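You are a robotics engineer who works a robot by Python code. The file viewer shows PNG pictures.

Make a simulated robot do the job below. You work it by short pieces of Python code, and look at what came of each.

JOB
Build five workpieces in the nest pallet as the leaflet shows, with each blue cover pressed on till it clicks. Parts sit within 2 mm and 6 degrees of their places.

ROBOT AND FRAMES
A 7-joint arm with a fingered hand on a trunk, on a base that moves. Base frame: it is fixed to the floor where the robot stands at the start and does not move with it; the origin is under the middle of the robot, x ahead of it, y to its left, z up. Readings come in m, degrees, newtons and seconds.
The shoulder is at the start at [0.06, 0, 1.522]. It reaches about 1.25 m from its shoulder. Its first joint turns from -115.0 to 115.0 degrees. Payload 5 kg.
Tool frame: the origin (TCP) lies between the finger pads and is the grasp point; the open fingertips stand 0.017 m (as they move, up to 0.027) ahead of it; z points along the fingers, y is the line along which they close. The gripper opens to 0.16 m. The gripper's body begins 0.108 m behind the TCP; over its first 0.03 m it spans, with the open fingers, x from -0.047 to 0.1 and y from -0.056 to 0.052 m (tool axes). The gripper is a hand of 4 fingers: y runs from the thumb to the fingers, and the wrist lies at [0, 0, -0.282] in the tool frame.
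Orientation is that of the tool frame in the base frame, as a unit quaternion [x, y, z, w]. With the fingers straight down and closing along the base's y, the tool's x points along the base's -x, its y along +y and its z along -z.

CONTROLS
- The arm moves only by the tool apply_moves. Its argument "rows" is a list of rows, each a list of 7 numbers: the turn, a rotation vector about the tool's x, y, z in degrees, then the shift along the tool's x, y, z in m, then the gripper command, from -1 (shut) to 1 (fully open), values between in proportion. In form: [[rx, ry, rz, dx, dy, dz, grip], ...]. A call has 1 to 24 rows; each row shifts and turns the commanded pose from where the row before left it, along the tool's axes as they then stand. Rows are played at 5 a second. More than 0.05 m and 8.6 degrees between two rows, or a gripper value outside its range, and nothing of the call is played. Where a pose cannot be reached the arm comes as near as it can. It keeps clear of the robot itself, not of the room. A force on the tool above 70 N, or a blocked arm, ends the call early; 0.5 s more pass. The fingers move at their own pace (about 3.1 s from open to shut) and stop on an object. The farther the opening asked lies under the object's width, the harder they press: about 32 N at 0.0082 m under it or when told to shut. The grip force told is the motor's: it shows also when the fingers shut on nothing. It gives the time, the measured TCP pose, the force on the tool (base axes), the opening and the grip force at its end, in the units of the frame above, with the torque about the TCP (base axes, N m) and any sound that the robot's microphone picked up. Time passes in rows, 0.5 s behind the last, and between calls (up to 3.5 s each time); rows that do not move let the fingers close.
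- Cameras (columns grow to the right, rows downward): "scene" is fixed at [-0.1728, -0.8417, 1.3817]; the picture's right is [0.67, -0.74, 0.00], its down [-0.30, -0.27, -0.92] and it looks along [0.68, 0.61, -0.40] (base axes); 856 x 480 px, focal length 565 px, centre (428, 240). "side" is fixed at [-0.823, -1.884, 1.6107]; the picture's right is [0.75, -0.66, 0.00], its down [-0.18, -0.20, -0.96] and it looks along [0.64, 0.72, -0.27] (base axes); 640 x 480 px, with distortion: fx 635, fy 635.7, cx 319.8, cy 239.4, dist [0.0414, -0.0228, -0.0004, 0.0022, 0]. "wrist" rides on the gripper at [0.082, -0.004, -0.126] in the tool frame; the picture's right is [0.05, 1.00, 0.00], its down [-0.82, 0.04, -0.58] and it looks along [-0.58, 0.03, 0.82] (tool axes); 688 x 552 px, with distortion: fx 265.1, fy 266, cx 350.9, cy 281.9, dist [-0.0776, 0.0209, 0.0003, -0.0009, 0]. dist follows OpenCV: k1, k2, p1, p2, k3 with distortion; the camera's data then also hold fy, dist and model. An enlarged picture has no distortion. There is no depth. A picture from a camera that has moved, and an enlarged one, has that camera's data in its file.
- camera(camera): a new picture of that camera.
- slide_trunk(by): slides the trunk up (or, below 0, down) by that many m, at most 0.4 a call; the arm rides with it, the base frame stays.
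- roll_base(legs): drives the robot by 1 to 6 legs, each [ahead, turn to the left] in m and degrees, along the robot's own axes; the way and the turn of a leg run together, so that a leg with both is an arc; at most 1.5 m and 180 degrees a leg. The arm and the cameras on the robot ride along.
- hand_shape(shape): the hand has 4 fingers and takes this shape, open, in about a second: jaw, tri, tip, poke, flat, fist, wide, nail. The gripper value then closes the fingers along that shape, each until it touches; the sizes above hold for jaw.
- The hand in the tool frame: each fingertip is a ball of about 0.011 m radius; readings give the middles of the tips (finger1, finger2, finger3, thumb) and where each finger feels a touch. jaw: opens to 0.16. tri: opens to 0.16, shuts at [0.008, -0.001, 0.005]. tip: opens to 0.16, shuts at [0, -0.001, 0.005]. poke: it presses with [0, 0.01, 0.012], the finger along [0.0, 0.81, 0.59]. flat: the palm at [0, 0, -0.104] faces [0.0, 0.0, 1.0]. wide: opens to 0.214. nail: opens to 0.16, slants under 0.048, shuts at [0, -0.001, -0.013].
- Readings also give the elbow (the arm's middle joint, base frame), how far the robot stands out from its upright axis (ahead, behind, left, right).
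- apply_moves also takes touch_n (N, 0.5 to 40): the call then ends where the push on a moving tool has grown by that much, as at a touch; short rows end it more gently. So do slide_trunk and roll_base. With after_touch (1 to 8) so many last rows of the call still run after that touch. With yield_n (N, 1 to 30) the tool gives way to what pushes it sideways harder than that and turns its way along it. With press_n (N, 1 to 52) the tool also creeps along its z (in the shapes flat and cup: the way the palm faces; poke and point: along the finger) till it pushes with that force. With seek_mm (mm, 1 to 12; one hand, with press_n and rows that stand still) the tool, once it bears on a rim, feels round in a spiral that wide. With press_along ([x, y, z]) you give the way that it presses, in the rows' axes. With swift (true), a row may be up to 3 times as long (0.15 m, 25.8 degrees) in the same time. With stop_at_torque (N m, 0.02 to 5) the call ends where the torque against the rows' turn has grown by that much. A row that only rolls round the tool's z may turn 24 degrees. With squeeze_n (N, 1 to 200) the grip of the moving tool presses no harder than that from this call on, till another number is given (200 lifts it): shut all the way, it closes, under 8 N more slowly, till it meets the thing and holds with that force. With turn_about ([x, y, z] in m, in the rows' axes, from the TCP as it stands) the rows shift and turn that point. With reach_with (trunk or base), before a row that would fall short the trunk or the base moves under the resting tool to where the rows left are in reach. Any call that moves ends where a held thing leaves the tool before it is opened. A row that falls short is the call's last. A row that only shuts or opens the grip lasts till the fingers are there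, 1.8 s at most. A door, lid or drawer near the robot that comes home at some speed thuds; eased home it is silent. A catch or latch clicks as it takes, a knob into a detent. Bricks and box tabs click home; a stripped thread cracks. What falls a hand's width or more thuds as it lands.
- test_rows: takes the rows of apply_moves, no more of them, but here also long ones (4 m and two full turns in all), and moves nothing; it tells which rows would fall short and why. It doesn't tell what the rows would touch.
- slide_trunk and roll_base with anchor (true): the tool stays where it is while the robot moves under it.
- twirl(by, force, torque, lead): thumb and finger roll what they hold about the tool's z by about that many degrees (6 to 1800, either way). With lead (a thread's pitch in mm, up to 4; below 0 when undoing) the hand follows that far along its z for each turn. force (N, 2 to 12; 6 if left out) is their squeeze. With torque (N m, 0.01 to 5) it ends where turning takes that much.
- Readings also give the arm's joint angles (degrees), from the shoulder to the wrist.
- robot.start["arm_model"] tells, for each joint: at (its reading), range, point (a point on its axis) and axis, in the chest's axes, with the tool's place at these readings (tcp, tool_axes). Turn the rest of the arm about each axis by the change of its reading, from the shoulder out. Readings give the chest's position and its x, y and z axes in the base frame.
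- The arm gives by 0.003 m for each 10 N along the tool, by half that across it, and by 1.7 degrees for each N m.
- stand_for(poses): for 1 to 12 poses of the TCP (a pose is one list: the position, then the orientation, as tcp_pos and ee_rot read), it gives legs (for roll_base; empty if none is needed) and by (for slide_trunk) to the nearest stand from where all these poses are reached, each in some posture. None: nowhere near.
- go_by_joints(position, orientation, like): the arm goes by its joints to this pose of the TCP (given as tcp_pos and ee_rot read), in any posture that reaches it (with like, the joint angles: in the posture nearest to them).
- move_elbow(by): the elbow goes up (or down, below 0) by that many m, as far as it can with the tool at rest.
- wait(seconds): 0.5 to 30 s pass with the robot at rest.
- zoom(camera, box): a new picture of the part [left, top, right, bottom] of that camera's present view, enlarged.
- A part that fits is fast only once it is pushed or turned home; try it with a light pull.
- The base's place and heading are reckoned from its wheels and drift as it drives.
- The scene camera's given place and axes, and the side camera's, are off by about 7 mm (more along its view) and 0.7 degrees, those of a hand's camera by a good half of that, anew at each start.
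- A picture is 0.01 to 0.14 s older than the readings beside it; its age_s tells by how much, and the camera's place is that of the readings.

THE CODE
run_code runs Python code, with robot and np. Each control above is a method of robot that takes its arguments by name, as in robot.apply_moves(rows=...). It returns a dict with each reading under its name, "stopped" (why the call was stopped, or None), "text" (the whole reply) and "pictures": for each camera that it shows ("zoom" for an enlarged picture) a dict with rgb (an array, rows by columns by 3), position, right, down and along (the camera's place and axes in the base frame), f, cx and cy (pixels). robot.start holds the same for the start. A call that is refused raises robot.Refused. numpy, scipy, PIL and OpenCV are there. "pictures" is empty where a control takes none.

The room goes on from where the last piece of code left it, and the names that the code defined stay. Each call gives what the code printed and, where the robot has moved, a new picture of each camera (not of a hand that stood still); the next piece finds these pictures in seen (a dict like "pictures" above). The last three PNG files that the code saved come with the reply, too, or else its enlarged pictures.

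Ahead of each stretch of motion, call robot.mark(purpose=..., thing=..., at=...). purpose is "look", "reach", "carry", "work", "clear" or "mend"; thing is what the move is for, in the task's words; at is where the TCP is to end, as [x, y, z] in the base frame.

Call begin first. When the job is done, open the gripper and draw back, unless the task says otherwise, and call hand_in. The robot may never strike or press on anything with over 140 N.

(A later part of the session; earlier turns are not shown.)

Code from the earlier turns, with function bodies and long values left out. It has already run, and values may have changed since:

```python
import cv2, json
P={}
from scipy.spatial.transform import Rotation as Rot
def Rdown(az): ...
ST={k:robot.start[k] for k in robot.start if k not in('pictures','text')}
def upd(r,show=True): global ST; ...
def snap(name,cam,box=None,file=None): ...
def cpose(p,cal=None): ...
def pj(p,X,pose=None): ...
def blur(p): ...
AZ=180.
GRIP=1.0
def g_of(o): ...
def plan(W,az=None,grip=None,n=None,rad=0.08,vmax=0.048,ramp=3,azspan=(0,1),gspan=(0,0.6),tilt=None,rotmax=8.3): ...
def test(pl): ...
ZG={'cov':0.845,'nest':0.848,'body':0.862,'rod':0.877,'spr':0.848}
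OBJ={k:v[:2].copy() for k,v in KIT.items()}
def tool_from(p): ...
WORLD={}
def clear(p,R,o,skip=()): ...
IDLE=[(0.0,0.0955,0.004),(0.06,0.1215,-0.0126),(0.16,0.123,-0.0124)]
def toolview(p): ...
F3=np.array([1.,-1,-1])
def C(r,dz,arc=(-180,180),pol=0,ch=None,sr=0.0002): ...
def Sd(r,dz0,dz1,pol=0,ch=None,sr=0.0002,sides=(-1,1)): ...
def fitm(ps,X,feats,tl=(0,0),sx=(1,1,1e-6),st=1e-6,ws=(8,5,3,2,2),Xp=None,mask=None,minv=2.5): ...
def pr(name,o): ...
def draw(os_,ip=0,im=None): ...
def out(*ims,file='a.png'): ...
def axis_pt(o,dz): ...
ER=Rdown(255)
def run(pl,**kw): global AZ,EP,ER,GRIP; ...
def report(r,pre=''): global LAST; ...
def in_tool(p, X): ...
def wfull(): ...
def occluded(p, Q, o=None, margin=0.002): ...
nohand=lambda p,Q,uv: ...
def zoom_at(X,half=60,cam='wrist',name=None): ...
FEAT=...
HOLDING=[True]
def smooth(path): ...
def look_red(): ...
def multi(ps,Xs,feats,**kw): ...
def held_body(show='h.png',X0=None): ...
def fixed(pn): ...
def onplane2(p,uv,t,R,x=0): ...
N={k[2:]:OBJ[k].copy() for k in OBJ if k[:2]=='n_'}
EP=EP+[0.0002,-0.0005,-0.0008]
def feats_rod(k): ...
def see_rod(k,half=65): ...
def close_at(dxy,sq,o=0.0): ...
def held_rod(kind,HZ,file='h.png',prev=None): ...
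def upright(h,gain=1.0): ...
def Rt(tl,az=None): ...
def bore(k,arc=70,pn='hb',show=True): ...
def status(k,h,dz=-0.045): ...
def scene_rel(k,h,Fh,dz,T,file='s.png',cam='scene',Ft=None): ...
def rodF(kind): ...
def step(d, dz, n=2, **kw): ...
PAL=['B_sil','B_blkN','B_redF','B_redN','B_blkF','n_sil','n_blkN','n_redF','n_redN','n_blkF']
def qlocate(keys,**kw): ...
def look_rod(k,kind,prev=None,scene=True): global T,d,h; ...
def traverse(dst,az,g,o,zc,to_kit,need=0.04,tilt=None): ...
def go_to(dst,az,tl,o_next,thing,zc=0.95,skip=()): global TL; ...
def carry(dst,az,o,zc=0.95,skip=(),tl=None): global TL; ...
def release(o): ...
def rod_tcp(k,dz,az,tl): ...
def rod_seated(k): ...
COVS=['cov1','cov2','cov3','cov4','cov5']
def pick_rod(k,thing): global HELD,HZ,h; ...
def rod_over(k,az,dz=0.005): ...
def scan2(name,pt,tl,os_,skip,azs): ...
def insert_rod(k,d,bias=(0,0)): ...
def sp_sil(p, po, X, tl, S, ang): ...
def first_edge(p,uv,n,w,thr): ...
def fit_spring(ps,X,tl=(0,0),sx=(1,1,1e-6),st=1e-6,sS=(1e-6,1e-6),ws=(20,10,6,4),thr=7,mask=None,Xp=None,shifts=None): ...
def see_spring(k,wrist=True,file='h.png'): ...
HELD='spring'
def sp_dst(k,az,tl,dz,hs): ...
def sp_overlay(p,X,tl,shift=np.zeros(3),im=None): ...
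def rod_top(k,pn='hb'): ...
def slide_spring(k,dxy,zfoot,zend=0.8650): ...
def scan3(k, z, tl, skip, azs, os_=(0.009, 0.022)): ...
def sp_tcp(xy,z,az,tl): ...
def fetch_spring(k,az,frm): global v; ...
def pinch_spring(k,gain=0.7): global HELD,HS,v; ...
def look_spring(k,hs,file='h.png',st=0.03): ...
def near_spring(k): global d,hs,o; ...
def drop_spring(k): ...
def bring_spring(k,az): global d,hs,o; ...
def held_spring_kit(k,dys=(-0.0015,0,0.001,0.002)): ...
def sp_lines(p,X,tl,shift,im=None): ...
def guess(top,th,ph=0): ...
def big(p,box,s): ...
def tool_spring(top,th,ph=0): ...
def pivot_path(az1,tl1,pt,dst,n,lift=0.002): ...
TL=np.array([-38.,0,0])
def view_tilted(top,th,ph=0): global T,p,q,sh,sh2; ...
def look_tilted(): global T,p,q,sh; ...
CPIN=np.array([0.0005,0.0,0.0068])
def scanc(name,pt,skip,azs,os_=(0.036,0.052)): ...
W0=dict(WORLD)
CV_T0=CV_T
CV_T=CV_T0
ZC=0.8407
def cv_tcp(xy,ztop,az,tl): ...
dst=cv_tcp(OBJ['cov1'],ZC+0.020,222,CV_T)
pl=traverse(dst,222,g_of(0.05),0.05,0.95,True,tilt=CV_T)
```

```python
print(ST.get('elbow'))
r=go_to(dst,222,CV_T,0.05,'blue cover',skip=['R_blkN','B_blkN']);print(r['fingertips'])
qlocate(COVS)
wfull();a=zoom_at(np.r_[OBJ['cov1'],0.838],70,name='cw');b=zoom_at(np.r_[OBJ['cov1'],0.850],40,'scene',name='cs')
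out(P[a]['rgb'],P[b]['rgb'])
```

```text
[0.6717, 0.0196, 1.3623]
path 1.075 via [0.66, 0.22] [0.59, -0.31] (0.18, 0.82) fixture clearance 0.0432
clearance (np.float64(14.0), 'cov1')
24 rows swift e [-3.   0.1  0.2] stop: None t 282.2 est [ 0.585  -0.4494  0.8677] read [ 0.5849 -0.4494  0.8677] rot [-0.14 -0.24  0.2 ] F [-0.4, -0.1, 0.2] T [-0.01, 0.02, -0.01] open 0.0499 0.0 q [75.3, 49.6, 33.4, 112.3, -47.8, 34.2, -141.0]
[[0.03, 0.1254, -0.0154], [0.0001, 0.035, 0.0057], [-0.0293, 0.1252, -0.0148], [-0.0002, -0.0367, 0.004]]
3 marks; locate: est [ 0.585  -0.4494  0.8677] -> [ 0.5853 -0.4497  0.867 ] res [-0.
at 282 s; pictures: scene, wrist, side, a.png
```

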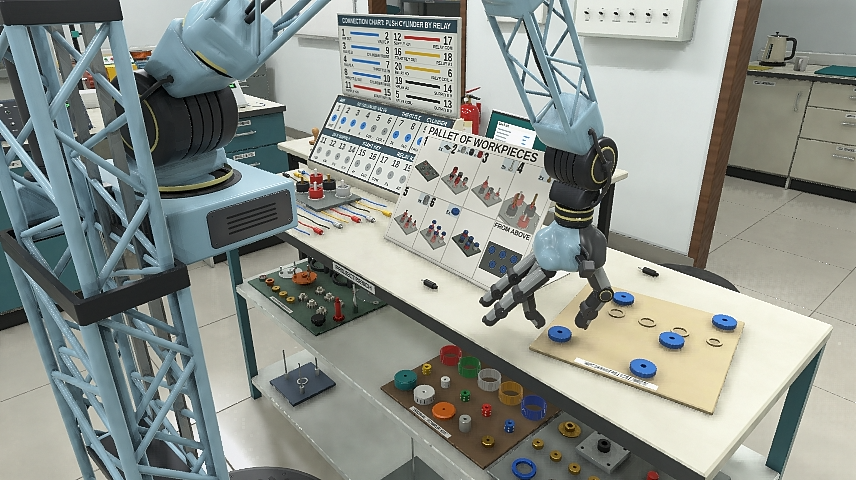

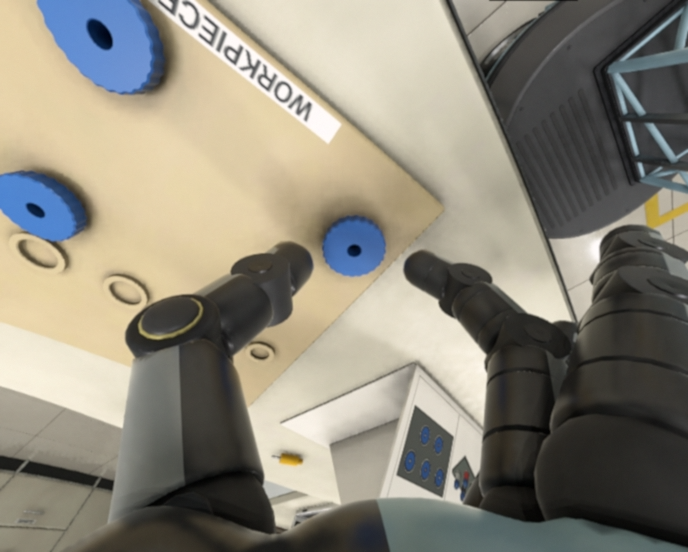

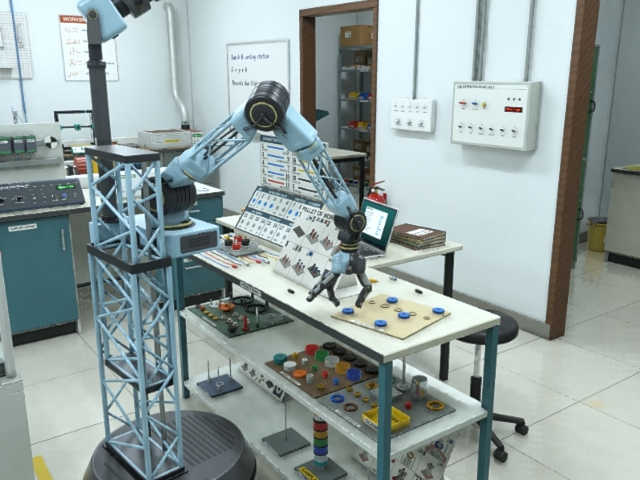

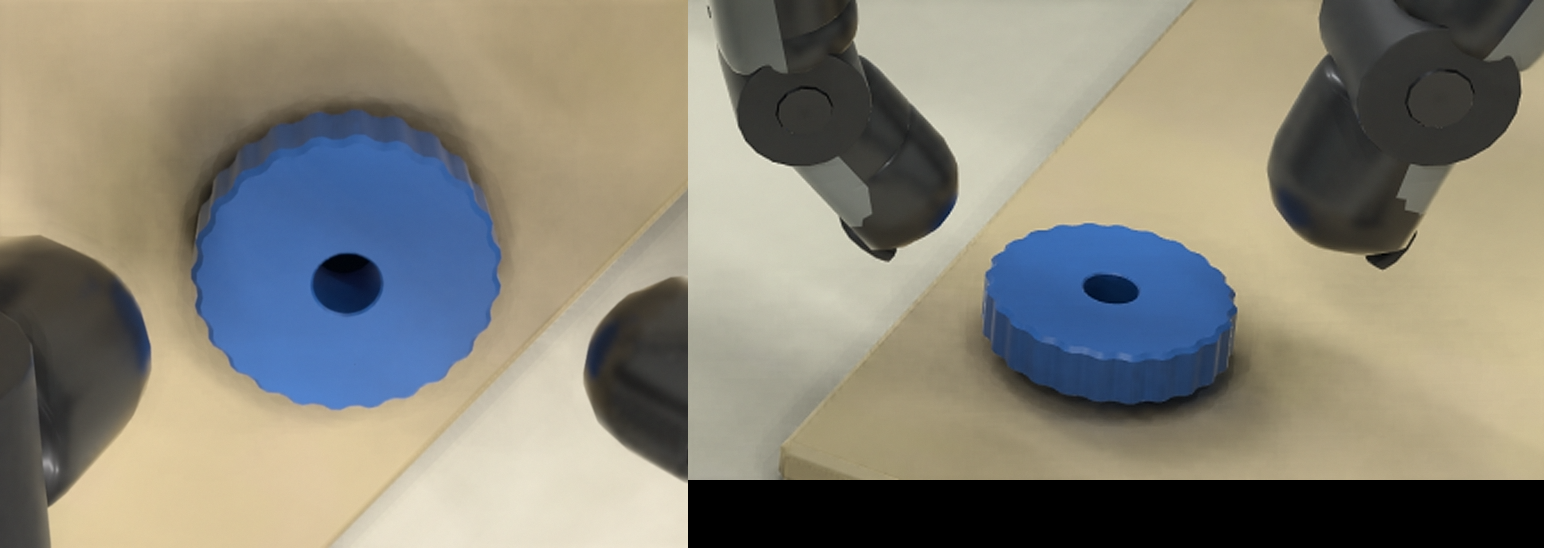

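```python
BL=[-1.0,-0.1,1.0]
def cov_feats(cam):
    if cam=='wrist': return [C(0.0042,0,(-180,180),-1,sr=0.0002),C(0.0195,-0.0005,(105,255),1,BL,sr=0.0001),C(0.0195,-0.0077,(-70,70),1,BL,sr=0.0001)]
    return [C(0.0042,0,(-180,180),-1,sr=0.0002),C(0.0195,-0.0005,(110,250),1,BL,sr=0.0001),C(0.0195,-0.0077,(-70,70),1,BL,sr=0.0001),Sd(0.0199,-0.001,-0.007,1,BL,sr=0.0001)]
p=P['cw'];sh=tool_from(p)[0]-EP;X=np.r_[OBJ['cov1'],ZC]
Fw=cov_feats('wrist');Fs=cov_feats('scene')
for f in Fw+Fs: f['sr']=0.0005
o=fitm(p,X+sh,Fw,ws=(10,6,5,5),mask=nohand);o['X']=o['X']-sh;pr('wrist',o)
o2=fitm(P['cs'],X,Fs,ws=(8,5,4,4),sx=(0.0005,0.0005,0.0005));pr('scene',o2)
out(draw(o),draw(o2))
q=P['cs'];po=cpose(q)
def in_plane(q,uv,x):
    po=cpose(q);d_=po[1]@np.array([(uv[0]-q['cx'])/q['f'],(uv[1]-q['cy'])/q['f'],1]);o_=ER.inv().apply(po[0]-EP);d_=ER.inv().apply(d_);return o_+d_*(x-o_[0])/d_[0]
for n,uv in(('f nail',(890-688,261)),('f nail far',(896-688,250)),('th nail',(1385-688,268)),('th far',(1368-688,257))):
    print(n,[np.round(in_plane(q,uv,x)*1000,1) for x in(0.0065,0.004,-0.004)])
```

```text
wrist X [ 587.4  -449.76  840.7 ] tilt [-0.  0.] dr [0.19 0.09 0.41] sd [0.04 0.04 0.  ] [0. 0.] [(44, 45), (10, 37), (11, 35)]
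scene X [ 587.42 -449.82  840.67] tilt [ 0. -0.] dr [0.15 0.32 1.05 0.04] sd [0.38 0.19 0.27] [0. 0.] [(45, 45), (21, 35), (15, 35), (28, 28)]
f nail [array([ 6.5, 36.2, 16. ]), array([ 4. , 35.6, 17.6]), array([-4. , 33.7, 22.8])]
f nail far [array([ 6.5, 35.4, 13.9]), array([ 4. , 34.8, 15.5]), array([-4. , 32.9, 20.7])]
th nail [array([  6.5, -43.2,  16.7]), array([  4. , -44.1,  18.3]), array([ -4. , -46.7,  23.5])]
th far [array([  6.5, -40.3,  14.6]), array([  4. , -41.1,  16.2]), array([ -4. , -43.7,  21.4])]
at 282 s; pictures: a.png
```

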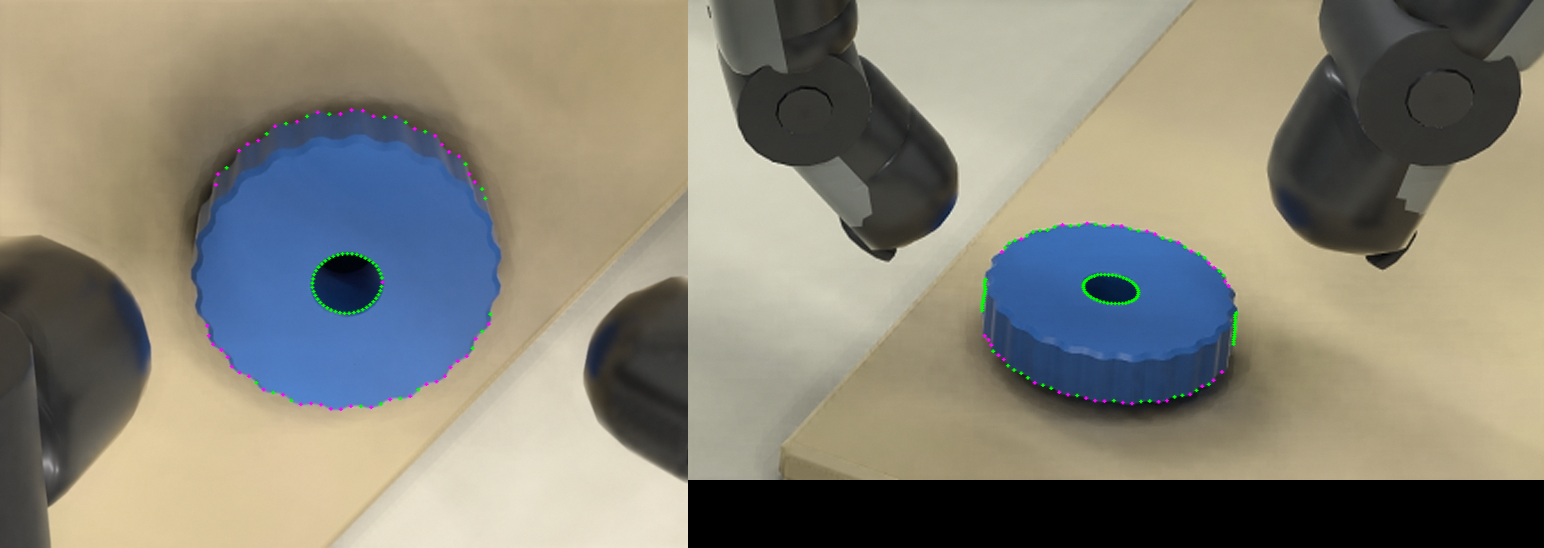

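```python
def cov_feats(cam):
    if cam=='wrist': return [C(0.00438,0,(-180,180),-1,sr=0.00005),C(0.0196,-0.0005,(105,255),1,BL,sr=0.0001),C(0.0197,-0.0082,(-70,70),1,BL,sr=0.0001)]
    return [C(0.00435,0,(-180,180),-1,sr=0.00005),C(0.0198,-0.0005,(110,250),1,BL,sr=0.0001),C(0.0198,-0.0082,(-70,70),1,BL,sr=0.0001),Sd(0.01993,-0.001,-0.007,1,BL,sr=0.0001)]
def see_cover(k,file='h.png'):
    wfull();X=np.r_[OBJ[k],ZC];p=P[zoom_at(X,60)];sh=tool_from(p)[0]-EP
    o=fitm(p,X+sh,cov_feats('wrist'),ws=(25,12,6,5,5),mask=nohand);v=in_tool(p,o['X']);o['X']=o['X']-sh;pr(k,o);print('  top in tool',np.round(v*1000,2))
    q=P[zoom_at(X+[0,0,0.004],40,'scene')];out(draw(o),q['rgb'],file=file);return v
CPIN=np.array([0.0004,0.0,0.0060])
v=see_cover('cov1');c=EP+ER.apply(v);t=cv_tcp(np.array(c[:2]),ZC,AZ,TL);print(t)
robot.mark(purpose='reach',thing='blue cover',at=t.tolist())
r=run(plan([t+[0,0,0.55*(EP[2]-t[2])],t],n=6,ramp=2.5,rad=0.004,tilt=TL),touch_n=5)
qlocate(COVS);v=see_cover('cov1');print(r['fingertips'])
```

```text
cov1 X [ 587.39 -449.77  840.7 ] tilt [-0.  0.] dr [ 0.   -0.01  0.04] sd [0.03 0.03 0.  ] [0. 0.] [(41, 45), (7, 37), (6, 35)]
  top in tool [-1.4  -1.96 26.25]
[ 0.5877 -0.4497  0.8467]
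6 rows e [ 0.6 -0.4  1.2] stop: None t 283.9 est [ 0.5878 -0.4498  0.8469] read [ 0.5883 -0.4501  0.8479] rot [-0.13 -0.17  0.12] F [0.0, 0.0, 0.5] T [-0.03, 0.0, 0.0] open 0.0499 0.1 q [74.0, 51.3, 31.9, 111.5, -49.0, 33.0, -140.0]
1 marks; locate: est [ 0.5878 -0.4498  0.8469] -> [ 0.5889 -0.4498  0.8472] res [-0.
cov1 X [ 587.44 -449.77  840.7 ] tilt [-0.  0.] dr [-0.03 -0.1  -0.04] sd [0.03 0.03 0.  ] [0. 0.] [(40, 45), (7, 37), (6, 35)]
  top in tool [1.14 0.87 6.47]
[[0.03, 0.1254, -0.0154], [0.0001, 0.035, 0.0057], [-0.0293, 0.1252, -0.0148], [-0.0002, -0.0367, 0.004]]
at 284 s; pictures: scene, wrist, side, h.png
```

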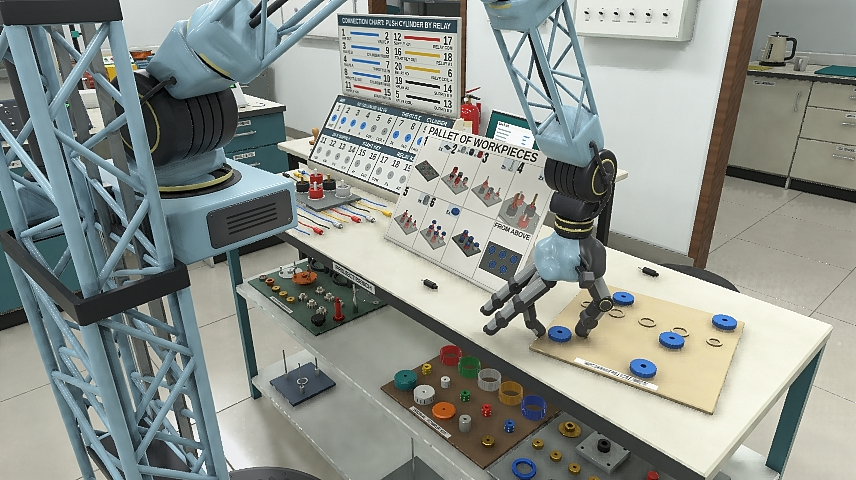

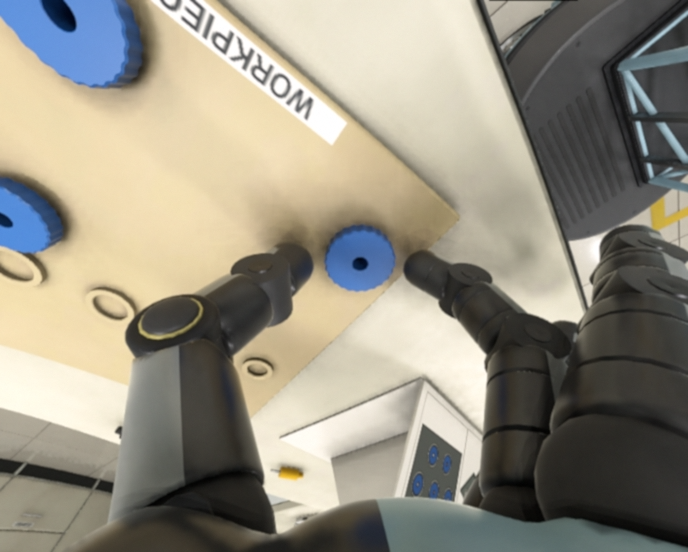

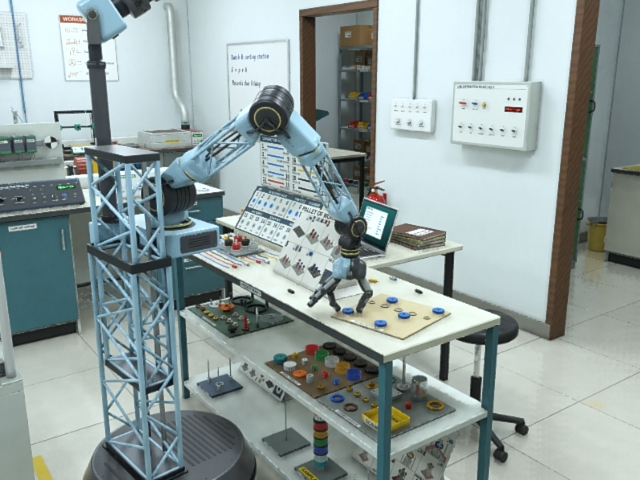

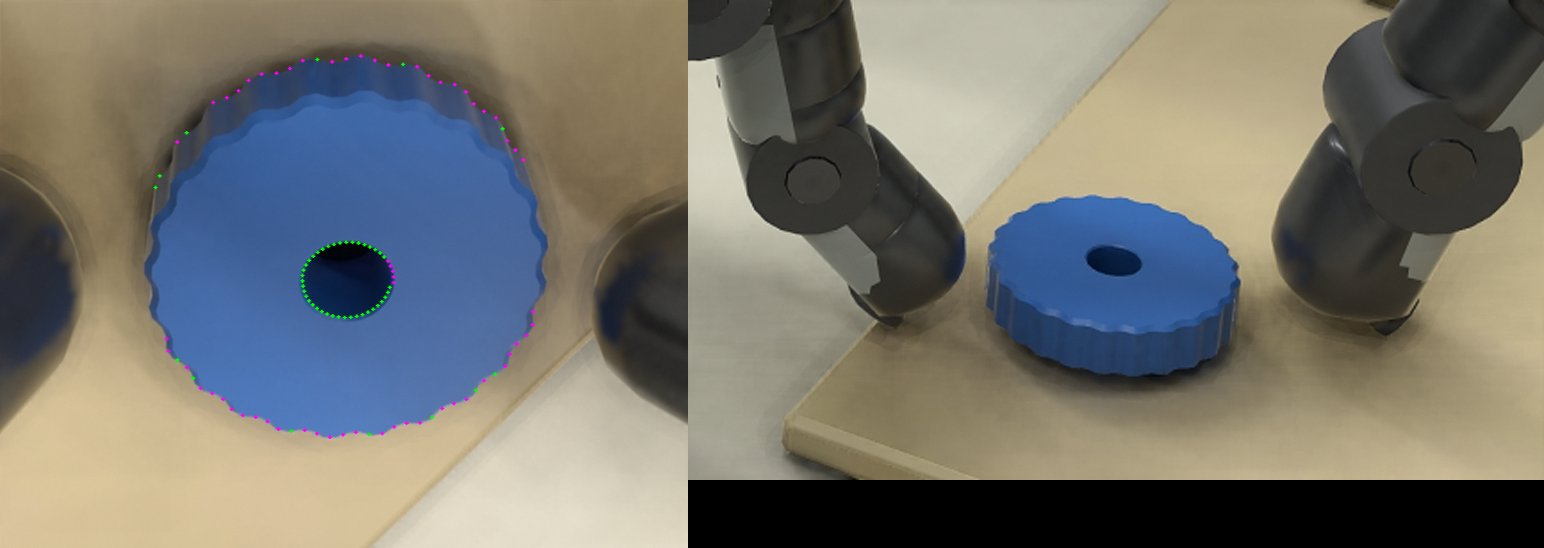

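```python
def pinch_cover(k,dz,gain=0.6,sq=6):
    global HELD,v,HC
    e=(v-CPIN)*gain;t=EP+ER.apply([e[0],e[1],0])-[0,0,dz];print('trim',np.round((t-EP)*1000,2))
    path=[(t,ER,GRIP),(t,ER,g_of(0.02))] if np.linalg.norm(t-EP)>0.0003 else [(EP.copy(),ER,g_of(0.02))]
    r=run((path,AZ),squeeze_n=sq);print('    tips',r['fingertips']);HELD='blue cover';WORLD.pop(k,None)
    if k in COVS: COVS.remove(k)
    if COVS: qlocate(COVS)
    v=see_cover(k)
pinch_cover('cov1',0.0011)
```

```text
trim [-0.68  0.09 -1.09]
2 rows e [-0.4 -0.1  1.1] stop: None t 285.4 est [ 0.5882 -0.4497  0.8462] read [ 0.5879 -0.4498  0.8472] rot [ 0.14 -0.2   0.21] F [-0.3, -0.6, 2.2] T [-0.08, -0.03, -0.01] open 0.0343 6.1 q [73.8, 51.2, 31.7, 111.7, -49.3, 32.4, -139.7]
    ['touch: [-, [0.0002, 0.0197, 0.008], -, [0.0011, -0.0239, 0.0106]]']
    tips [[0.0301, 0.112, -0.0047], [0.0004, 0.0271, 0.0057], [-0.0294, 0.1123, -0.0052], [0.0004, -0.0298, 0.0038]]
0 marks; locate: est [ 0.5882 -0.4497  0.8462] -> [ 0.5882 -0.4497  0.8462] res []
cov1 X [ 587.44 -450.1   840.7 ] tilt [-0.  0.] dr [-0.02 -0.07 -0.07] sd [0.03 0.03 0.  ] [0. 0.] [(40, 45), (7, 37), (6, 35)]
  top in tool [0.89 0.14 5.46]
at 285 s; pictures: scene, wrist, side, h.png
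```

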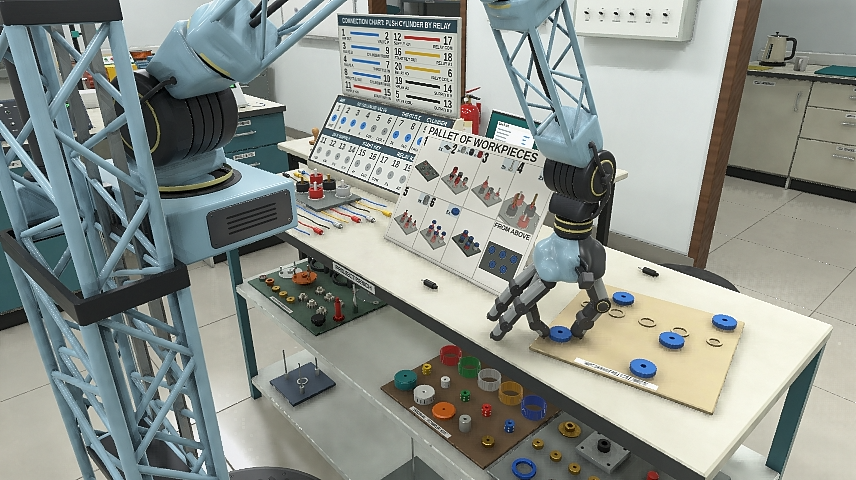

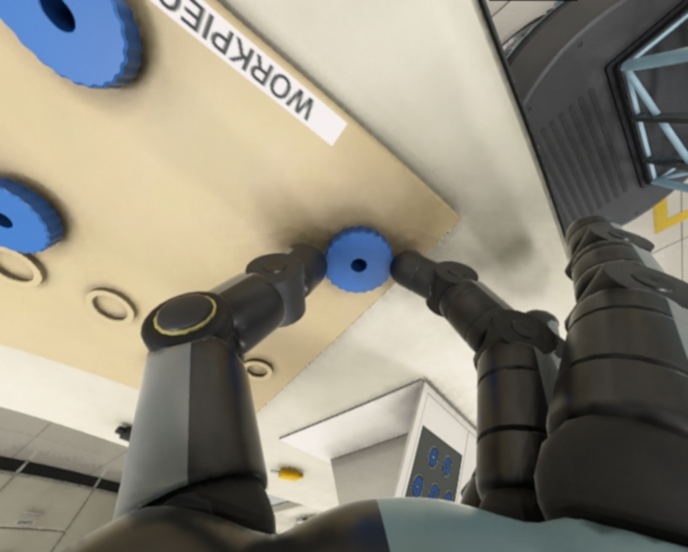

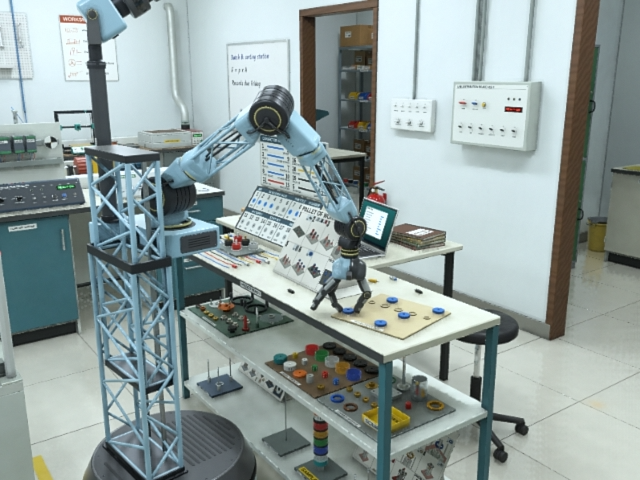

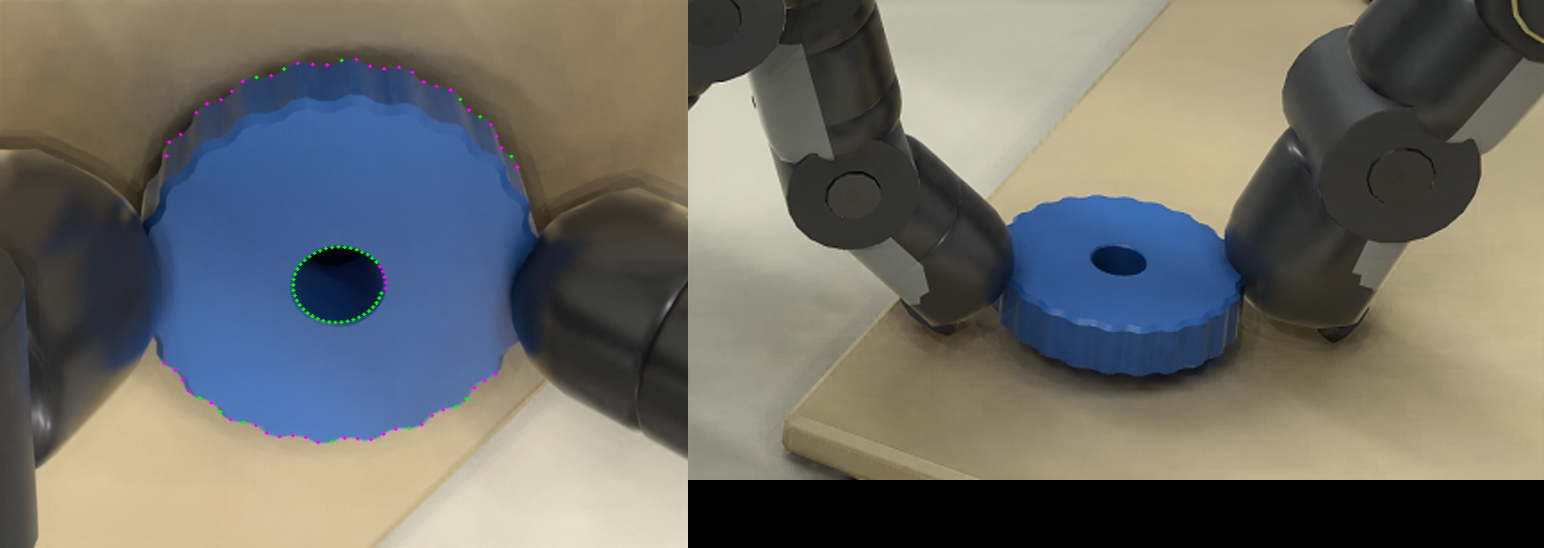

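```python
def held_cover(prev,file='h.png',st=0.05,sz=0.0004):
    snap('hc','wrist',[304,218,414,306]);q=toolview(P['hc']);t_,R_=tool_from(P['hc'])
    m=lambda pp,Q,uv:~occluded(P['hc'],t_+R_.apply(Q*F3),margin=0.001)
    h=fitm(q,prev['X'],cov_feats('wrist'),tl=prev['tl'],sx=(1,1,sz),st=st,ws=(20,10,6,6),mask=m);pr('held',h);h['uv']=pj(q,h['X']);print('   hole px',np.round(h['uv'],1))
    if file: out(draw(h),file=file)
    return h
HC=held_cover(dict(X=v*F3,tl=np.array([0.0175,0])),st=0.002)
robot.mark(purpose='carry',thing='blue cover',at=(EP+[0,0,0.015]).tolist());HOLDING[0]=True
r=run(plan([EP+[0,0,0.015]],n=3,ramp=1.5,tilt=TL));print(r['fingertips'])
h1=held_cover(HC)
q=P[zoom_at(np.r_[OBJ['cov1'],0.855],40,'scene')];out(draw(h1),q['rgb'],file='h.png')
```

```text
held X [ 0.69 -0.13 -5.74] tilt [ 1. -0.] dr [-0.01 -0.05 -0.05] sd [0.18 0.03 0.3 ] [0.1 0.1] [(40, 45), (6, 37), (7, 35)]
   hole px [341.8 295.7]
3 rows e [-0.7  0.3  1.1] stop: None t 286.3 est [ 0.5882 -0.4496  0.8613] read [ 0.5876 -0.4494  0.8623] rot [ 0.02 -0.17  0.17] F [-0.4, -0.1, 0.9] T [0.04, 0.04, 0.01] open 0.0342 5.6 q [74.6, 50.0, 32.8, 112.1, -48.3, 33.6, -140.6]
    ['touch: [-, [0.0001, 0.0199, 0.0083], -, [0.0001, -0.0201, 0.0064]]']
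[[0.0295, 0.0973, 0.0036], [0.0004, 0.0271, 0.0057], [-0.0305, 0.0973, 0.0044], [0.0004, -0.0298, 0.0038]]
held X [ 0.79 -0.16 -5.84] tilt [ 1.7 -0.4] dr [ 0.05  0.02 -0.09] sd [0.19 0.04 0.31] [0.3 0.4] [(36, 45), (8, 37), (6, 35)]
   hole px [342.1 294.2]
at 286 s; pictures: scene, wrist, side, h.png
```

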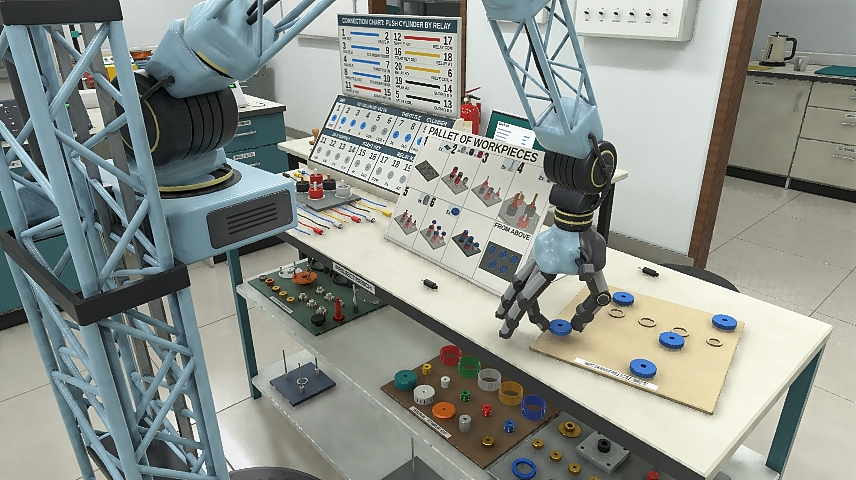

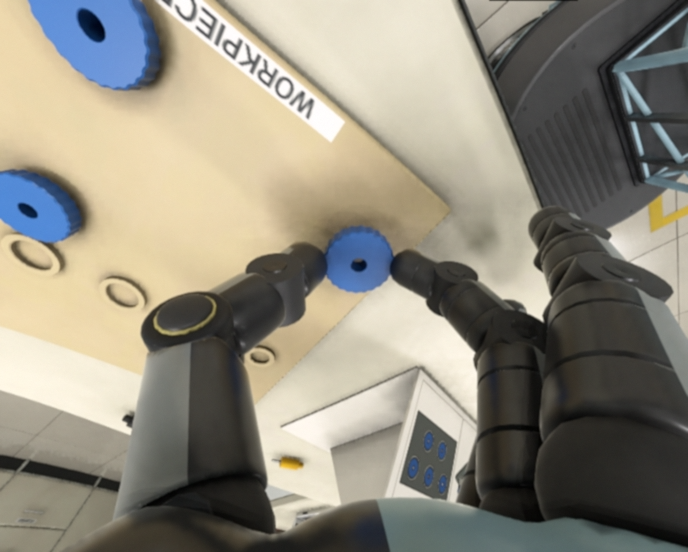

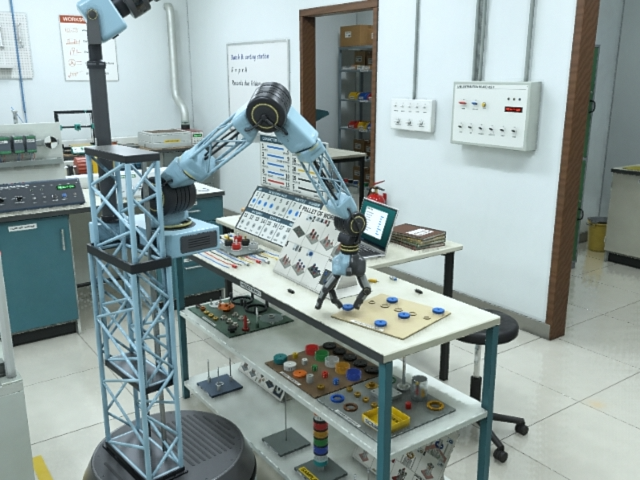

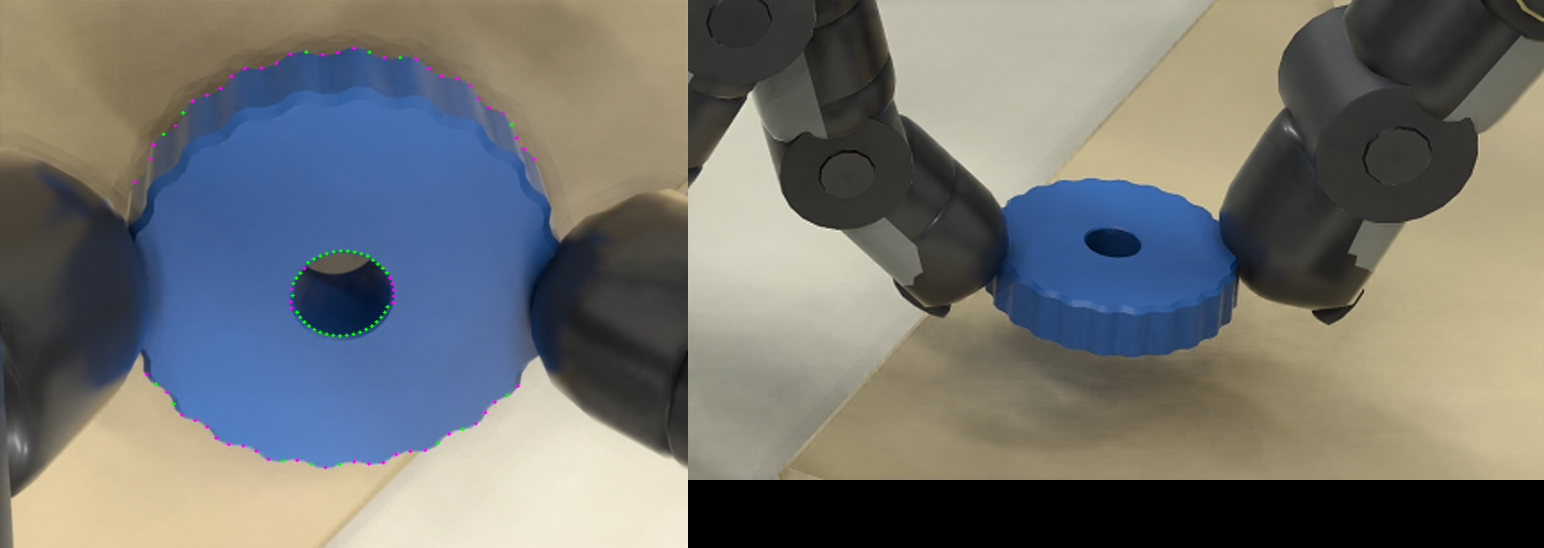

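```python
r=robot.wait(seconds=2);upd(r,False);report(r,'wait');print(r['fingertips'])
h2=held_cover(h1)
```

```text
wait stop: None t 288.3 est [ 0.5882 -0.4496  0.8613] read [ 0.5869 -0.4495  0.8615] rot [ 0.06 -0.12  0.16] F [-0.3, -0.2, -0.3] T [0.02, 0.01, -0.03] open 0.0342 6.0 q [74.7, 50.0, 32.8, 112.1, -48.2, 33.6, -140.6]
    ['mean force: [-0.09, -0.2, -0.27]', 'touch: [-, [-0.0001, 0.0204, 0.0073], -, [-0.0001, -0.0196, 0.0067]]']
[[0.0295, 0.0973, 0.0036], [0.0004, 0.0271, 0.0057], [-0.0305, 0.0973, 0.0044], [0.0004, -0.0298, 0.0038]]
held X [ 0.74 -0.17 -5.92] tilt [ 1.8 -0.3] dr [ 0.05  0.02 -0.08] sd [0.19 0.04 0.31] [0.3 0.4] [(37, 45), (8, 37), (5, 35)]
   hole px [342.2 294.2]
at 288 s; pictures: scene, wrist, side, h.png
```

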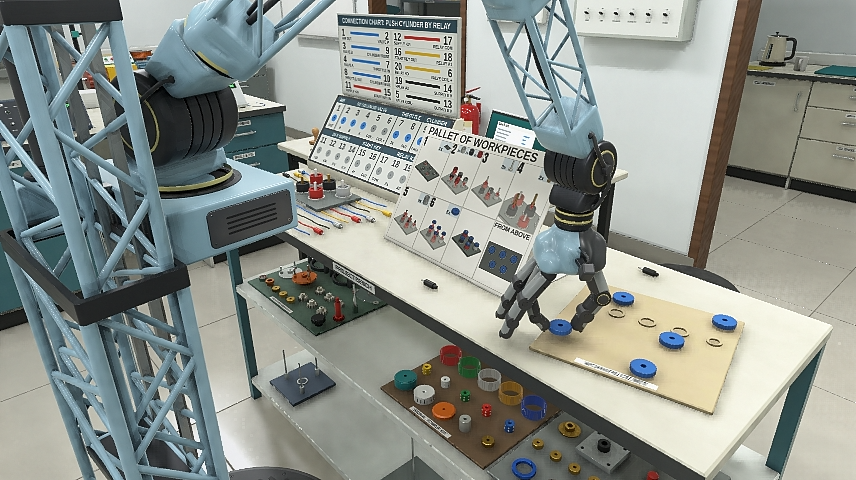

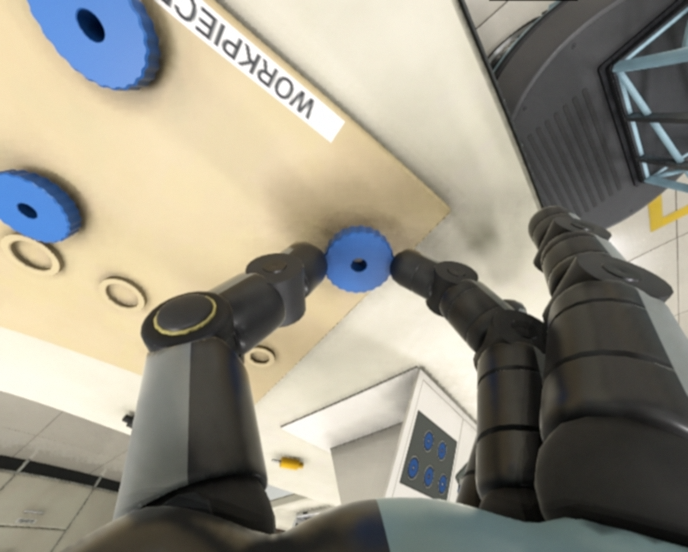

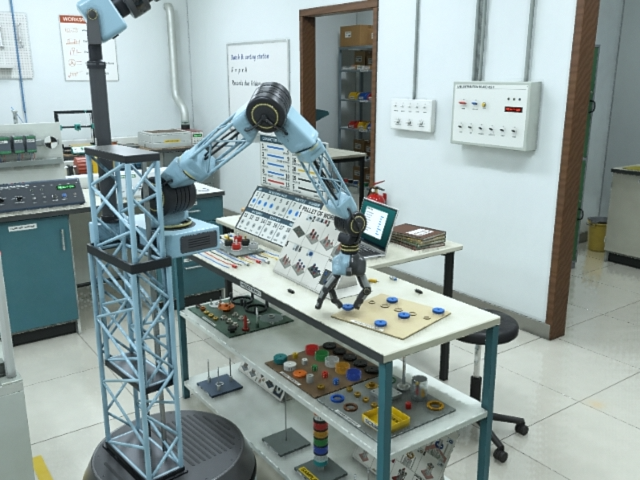

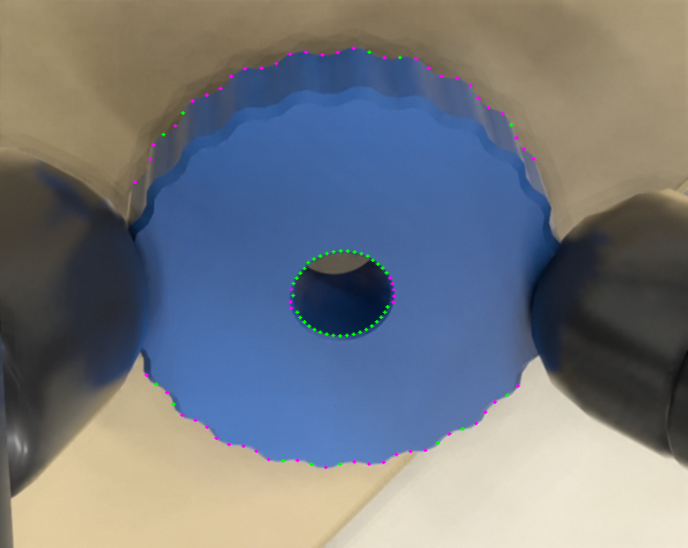

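```python
HC=h2;COVER_HELD=[True]
if '_occ0' not in globals(): _occ0=occluded
def occluded(p,Q,o=None,margin=0.002):
    m=_occ0(p,Q,o,margin)
    if COVER_HELD[0] and p['cam']=='wrist':
        t,R=tool_from(p);c=R.inv().apply(cpose(p)[0]-t);Qt=R.inv().apply(np.atleast_2d(Q)-t);top=HC['X']*F3
        for dz in(0,0.004,0.0085):
            s=(top[2]+dz-c[2])/(Qt[:,2]-c[2]);Y=c+(Qt-c)*s[:,None]
            m=m|((np.hypot(Y[:,0]-top[0],Y[:,1]-top[1])<0.0212)&(Qt[:,2]>top[2]+0.0105))
    return m
HB=-0.0113
def cv_dst(k,az,tl,zfoot): return np.r_[N[k],zfoot]-Rt(tl,az).apply(axis_pt(HC,HB)*F3)
tl=np.array([-1.5,0,0])
dst=cv_dst('blkF',234,tl,0.8837+0.007)+[-0.0005,-0.002,0];print(dst)
r=carry(dst,234,0.036,tl=tl)
qlocate(PAL);h=held_cover(HC)
wfull();a=zoom_at(np.r_[N['blkF'],0.875],70,name='cw');b=zoom_at(np.r_[N['blkF'],0.882],30,'scene',name='cs')
out(P[a]['rgb'],P[b]['rgb'])
```

```text
[0.8214 0.4692 0.9079]
path 1.058 via [0.62, -0.31] [0.63, 0.13] (0.18, 0.82) fixture clearance 0.0498
clearance (np.float64(18.6), 'R_blkF')
24 rows swift e [ 0.9  0.2 -3.1] stop: None t 293.6 est [0.8222 0.4694 0.9049] read [0.8222 0.4694 0.9048] rot [0.14 0.21 0.33] F [-0.6, 0.0, -0.4] T [-0.01, 0.01, 0.02] open 0.0342 5.7 q [-13.0, 61.2, 39.2, 80.4, -41.5, 53.9, -81.2]
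    ['touch: [-, [-0.0003, 0.0197, 0.0085], -, [0.0002, -0.0199, 0.0068]]']
    tips [[0.0295, 0.0973, 0.0036], [0.0004, 0.0271, 0.0057], [-0.0305, 0.0973, 0.0044], [0.0, -0.0287, 0.0041]]
8 marks; locate: est [0.8222 0.4694 0.9049] -> [0.8225 0.4706 0.9061] res [ 0.28  0.
held X [ 0.42  0.   -5.84] tilt [ 1.6 -0.2] dr [ 0.06  0.05 -0.06] sd [0.19 0.04 0.31] [0.4 0.4] [(32, 45), (8, 37), (6, 35)]
   hole px [340.  297.6]
at 294 s; pictures: scene, wrist, side, h.png, a.png
```

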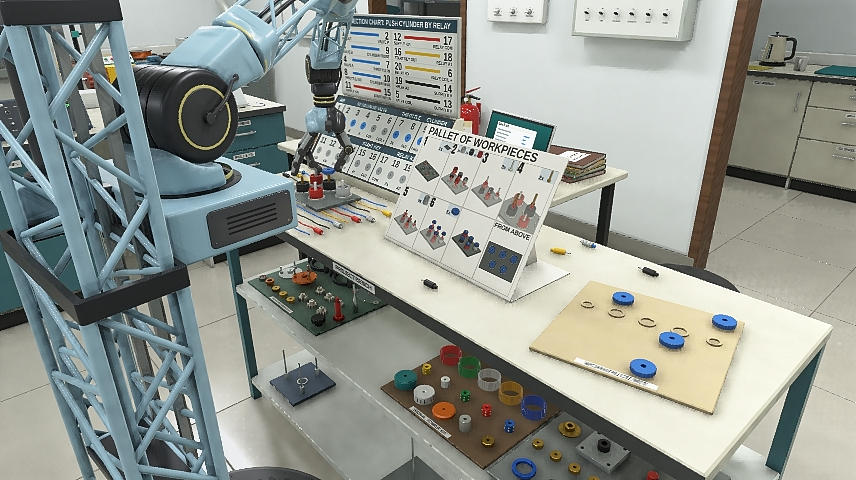

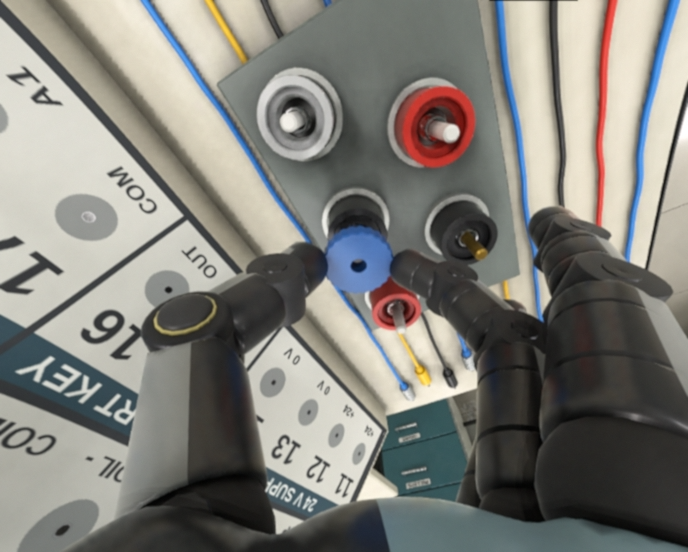

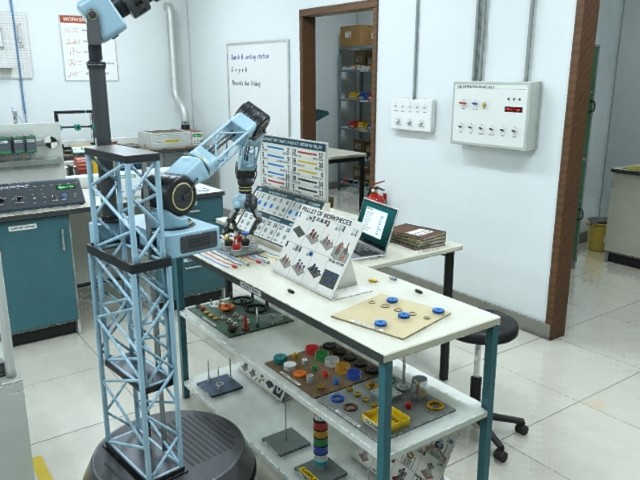

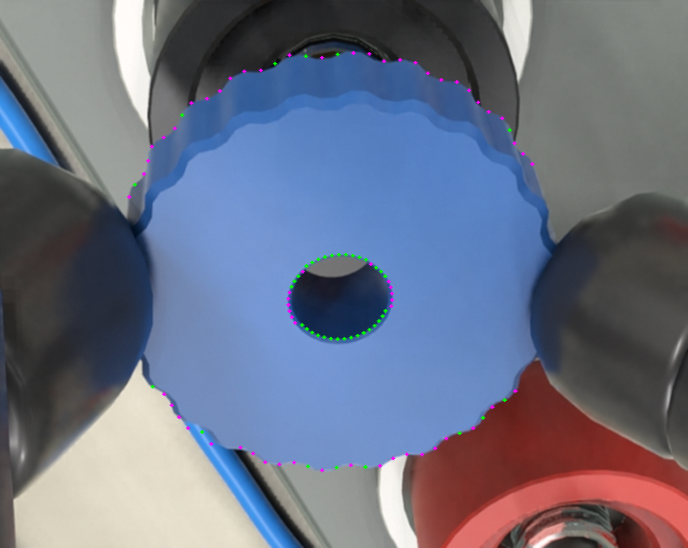

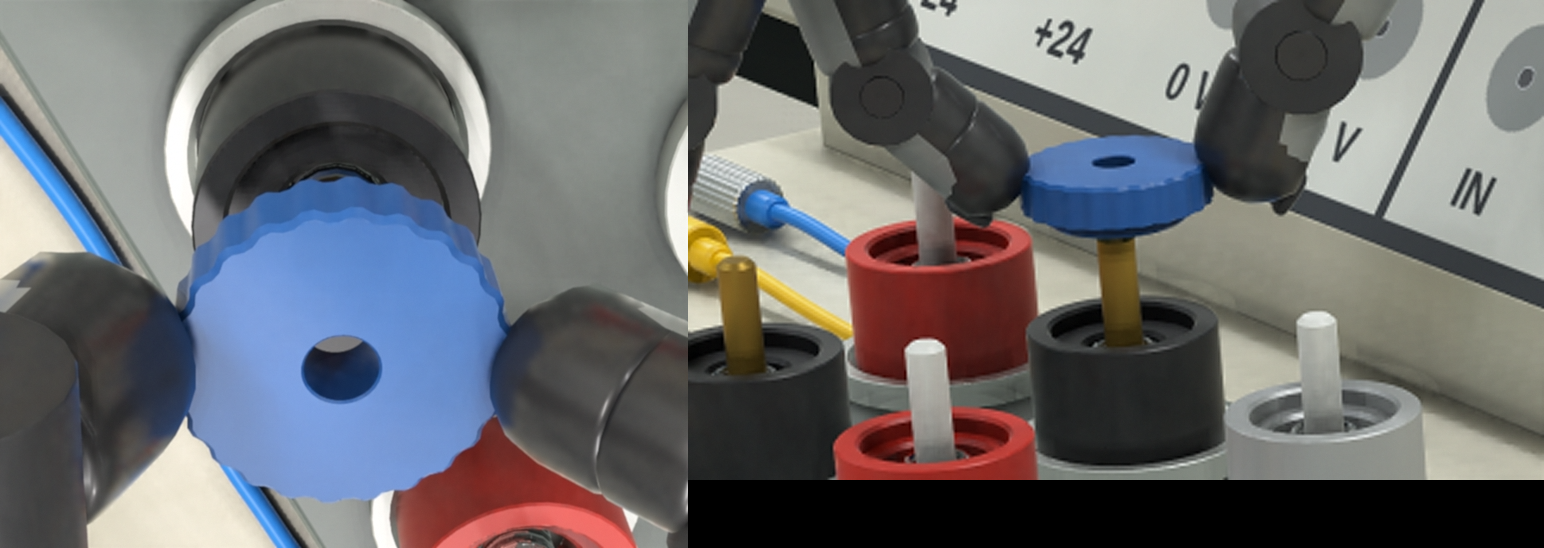

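```python
def shifted(p,s):
    q=dict(p);q['position']=np.array(p['position'],float)-s;blur(p);q['g']=p['g'];return q
def look_cover(k,hc,file='h.png'):
    snap('hb','wrist',[288,182,428,294]);p=P['hb'];sh=tool_from(p)[0]-EP
    ob=fitm(p,np.r_[N[k],0.8636]+sh,[C(0.0200,0,(-100,100),sr=0.00005),C(0.0154,-0.0007,(-70,70),-1,sr=0.0001),Sd(0.02,-0.003,-0.018,sr=0.00005)],ws=(6,4,3,2),mask=nohand,minv=1.2)
    on=fitm(p,np.r_[N[k],ZG['nest']]+sh,FEAT['nest'],ws=(6,4,3,2),mask=nohand)
    good=ob['n'][0][0]+ob['n'][1][0]>25
    print('body',np.round((ob['X']-sh-np.r_[N[k],0.8636])*1000,2),ob['n'],'nest',np.round((on['X']-sh)[:2]*1000-N[k]*1000,2),on['n'])
    T=np.r_[((ob if good else on)['X']-sh)[:2],0.8636]
    q=P[zoom_at(np.r_[N[k],0.875],30,'scene')]
    low=(EP+ER.apply(axis_pt(hc,HB)*F3))[2]<0.872
    Fs=[C(0.0248,-0.0241,(-70,70)),Sd(0.02,-0.003,-0.018)]+([] if low else [C(0.0200,0,(-85,85)),C(0.0157,0,(-60,60))])
    os_=fitm(q,np.r_[N[k],0.8636],Fs,sx=(0.0004,0.0004,0.0004),ws=(5,4,3,2),minv=1.2);sh2=os_['X']-T
    X=EP+ER.apply(hc['X']*F3);a=ER.apply(Rot.from_rotvec(np.r_[hc['tl'],0]).apply([0,0,1])*F3)
    pw=shifted(p,sh);qs=shifted(q,sh2);t_,R_=tool_from(p)
    def mask(pp,Q,uv): return ~_occ0(p,Q+sh,None,0.001) if pp['cam']=='wrist' else np.abs(uv[:,0]-pj(pp,X)[0])<72
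    F=[C(0.00438,0,(-180,180),-1,sr=0.00005),C(0.0197,-0.0005,(105,255),1,BL,sr=0.00005),C(0.0197,-0.0082,(-70,70),1,BL,sr=0.00005)]
    o=max([fitm([pw,qs],X+[0,0,dz],F,tl=(-a[1],a[0]),sx=(0.002,0.002,0.002),st=0.03,ws=(8,6,5,5),mask=mask) for dz in(0,-0.001)],key=lambda o:sum(a for a,b in o['n']))
    foot=axis_pt(o,HB);d=foot-T;ax=Rot.from_rotvec(np.r_[o['tl'],0]).apply([0,0,1])
    print('scene shift',np.round(sh2*1000,1),os_['n'],'cover',o['n']);print('foot-body mm',np.round(d*1000,2),'tool',np.round(ER.inv().apply(d)*1000,2),'lean',np.round(np.degrees(Rdown(AZ).inv().apply(ax)[:2]),1),'top in tool',np.round(ER.inv().apply(o['X']-EP)*1000,2),'top z %.4f'%o['X'][2])
    A=draw(on,0,draw(ob,0,draw(o,0)));B=draw(os_,0,draw(o,1))
    out(A,cv2.resize(B[100:380,268:588],None,fx=2,fy=2,interpolation=cv2.INTER_CUBIC),file=file)
    at=ER.inv().apply(ax)*F3
    return d,dict(X=ER.inv().apply(o['X']-EP)*F3,tl=np.array([-at[1],at[0]])),o
d,hc,o=look_cover('blkF',h)
```

```text
body [-0.04  0.51  0.  ] [(35, 50), (25, 35), (20, 28)] nest [-0.31 -0.23] [(32, 37), (18, 30)]
scene shift [-0.1 -0.4  0.1] [(23, 35), (22, 28), (22, 42), (29, 30)] cover [(35, 45), (7, 37), (10, 35), (32, 45), (24, 37), (17, 35)]
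foot-body mm [ 1.61  0.17 23.59] tool [ -1.08  -0.59 -23.61] lean [1.1 0.4] top in tool [-0.58  0.13  7.63] top z 0.8985
at 294 s; pictures: h.png
```

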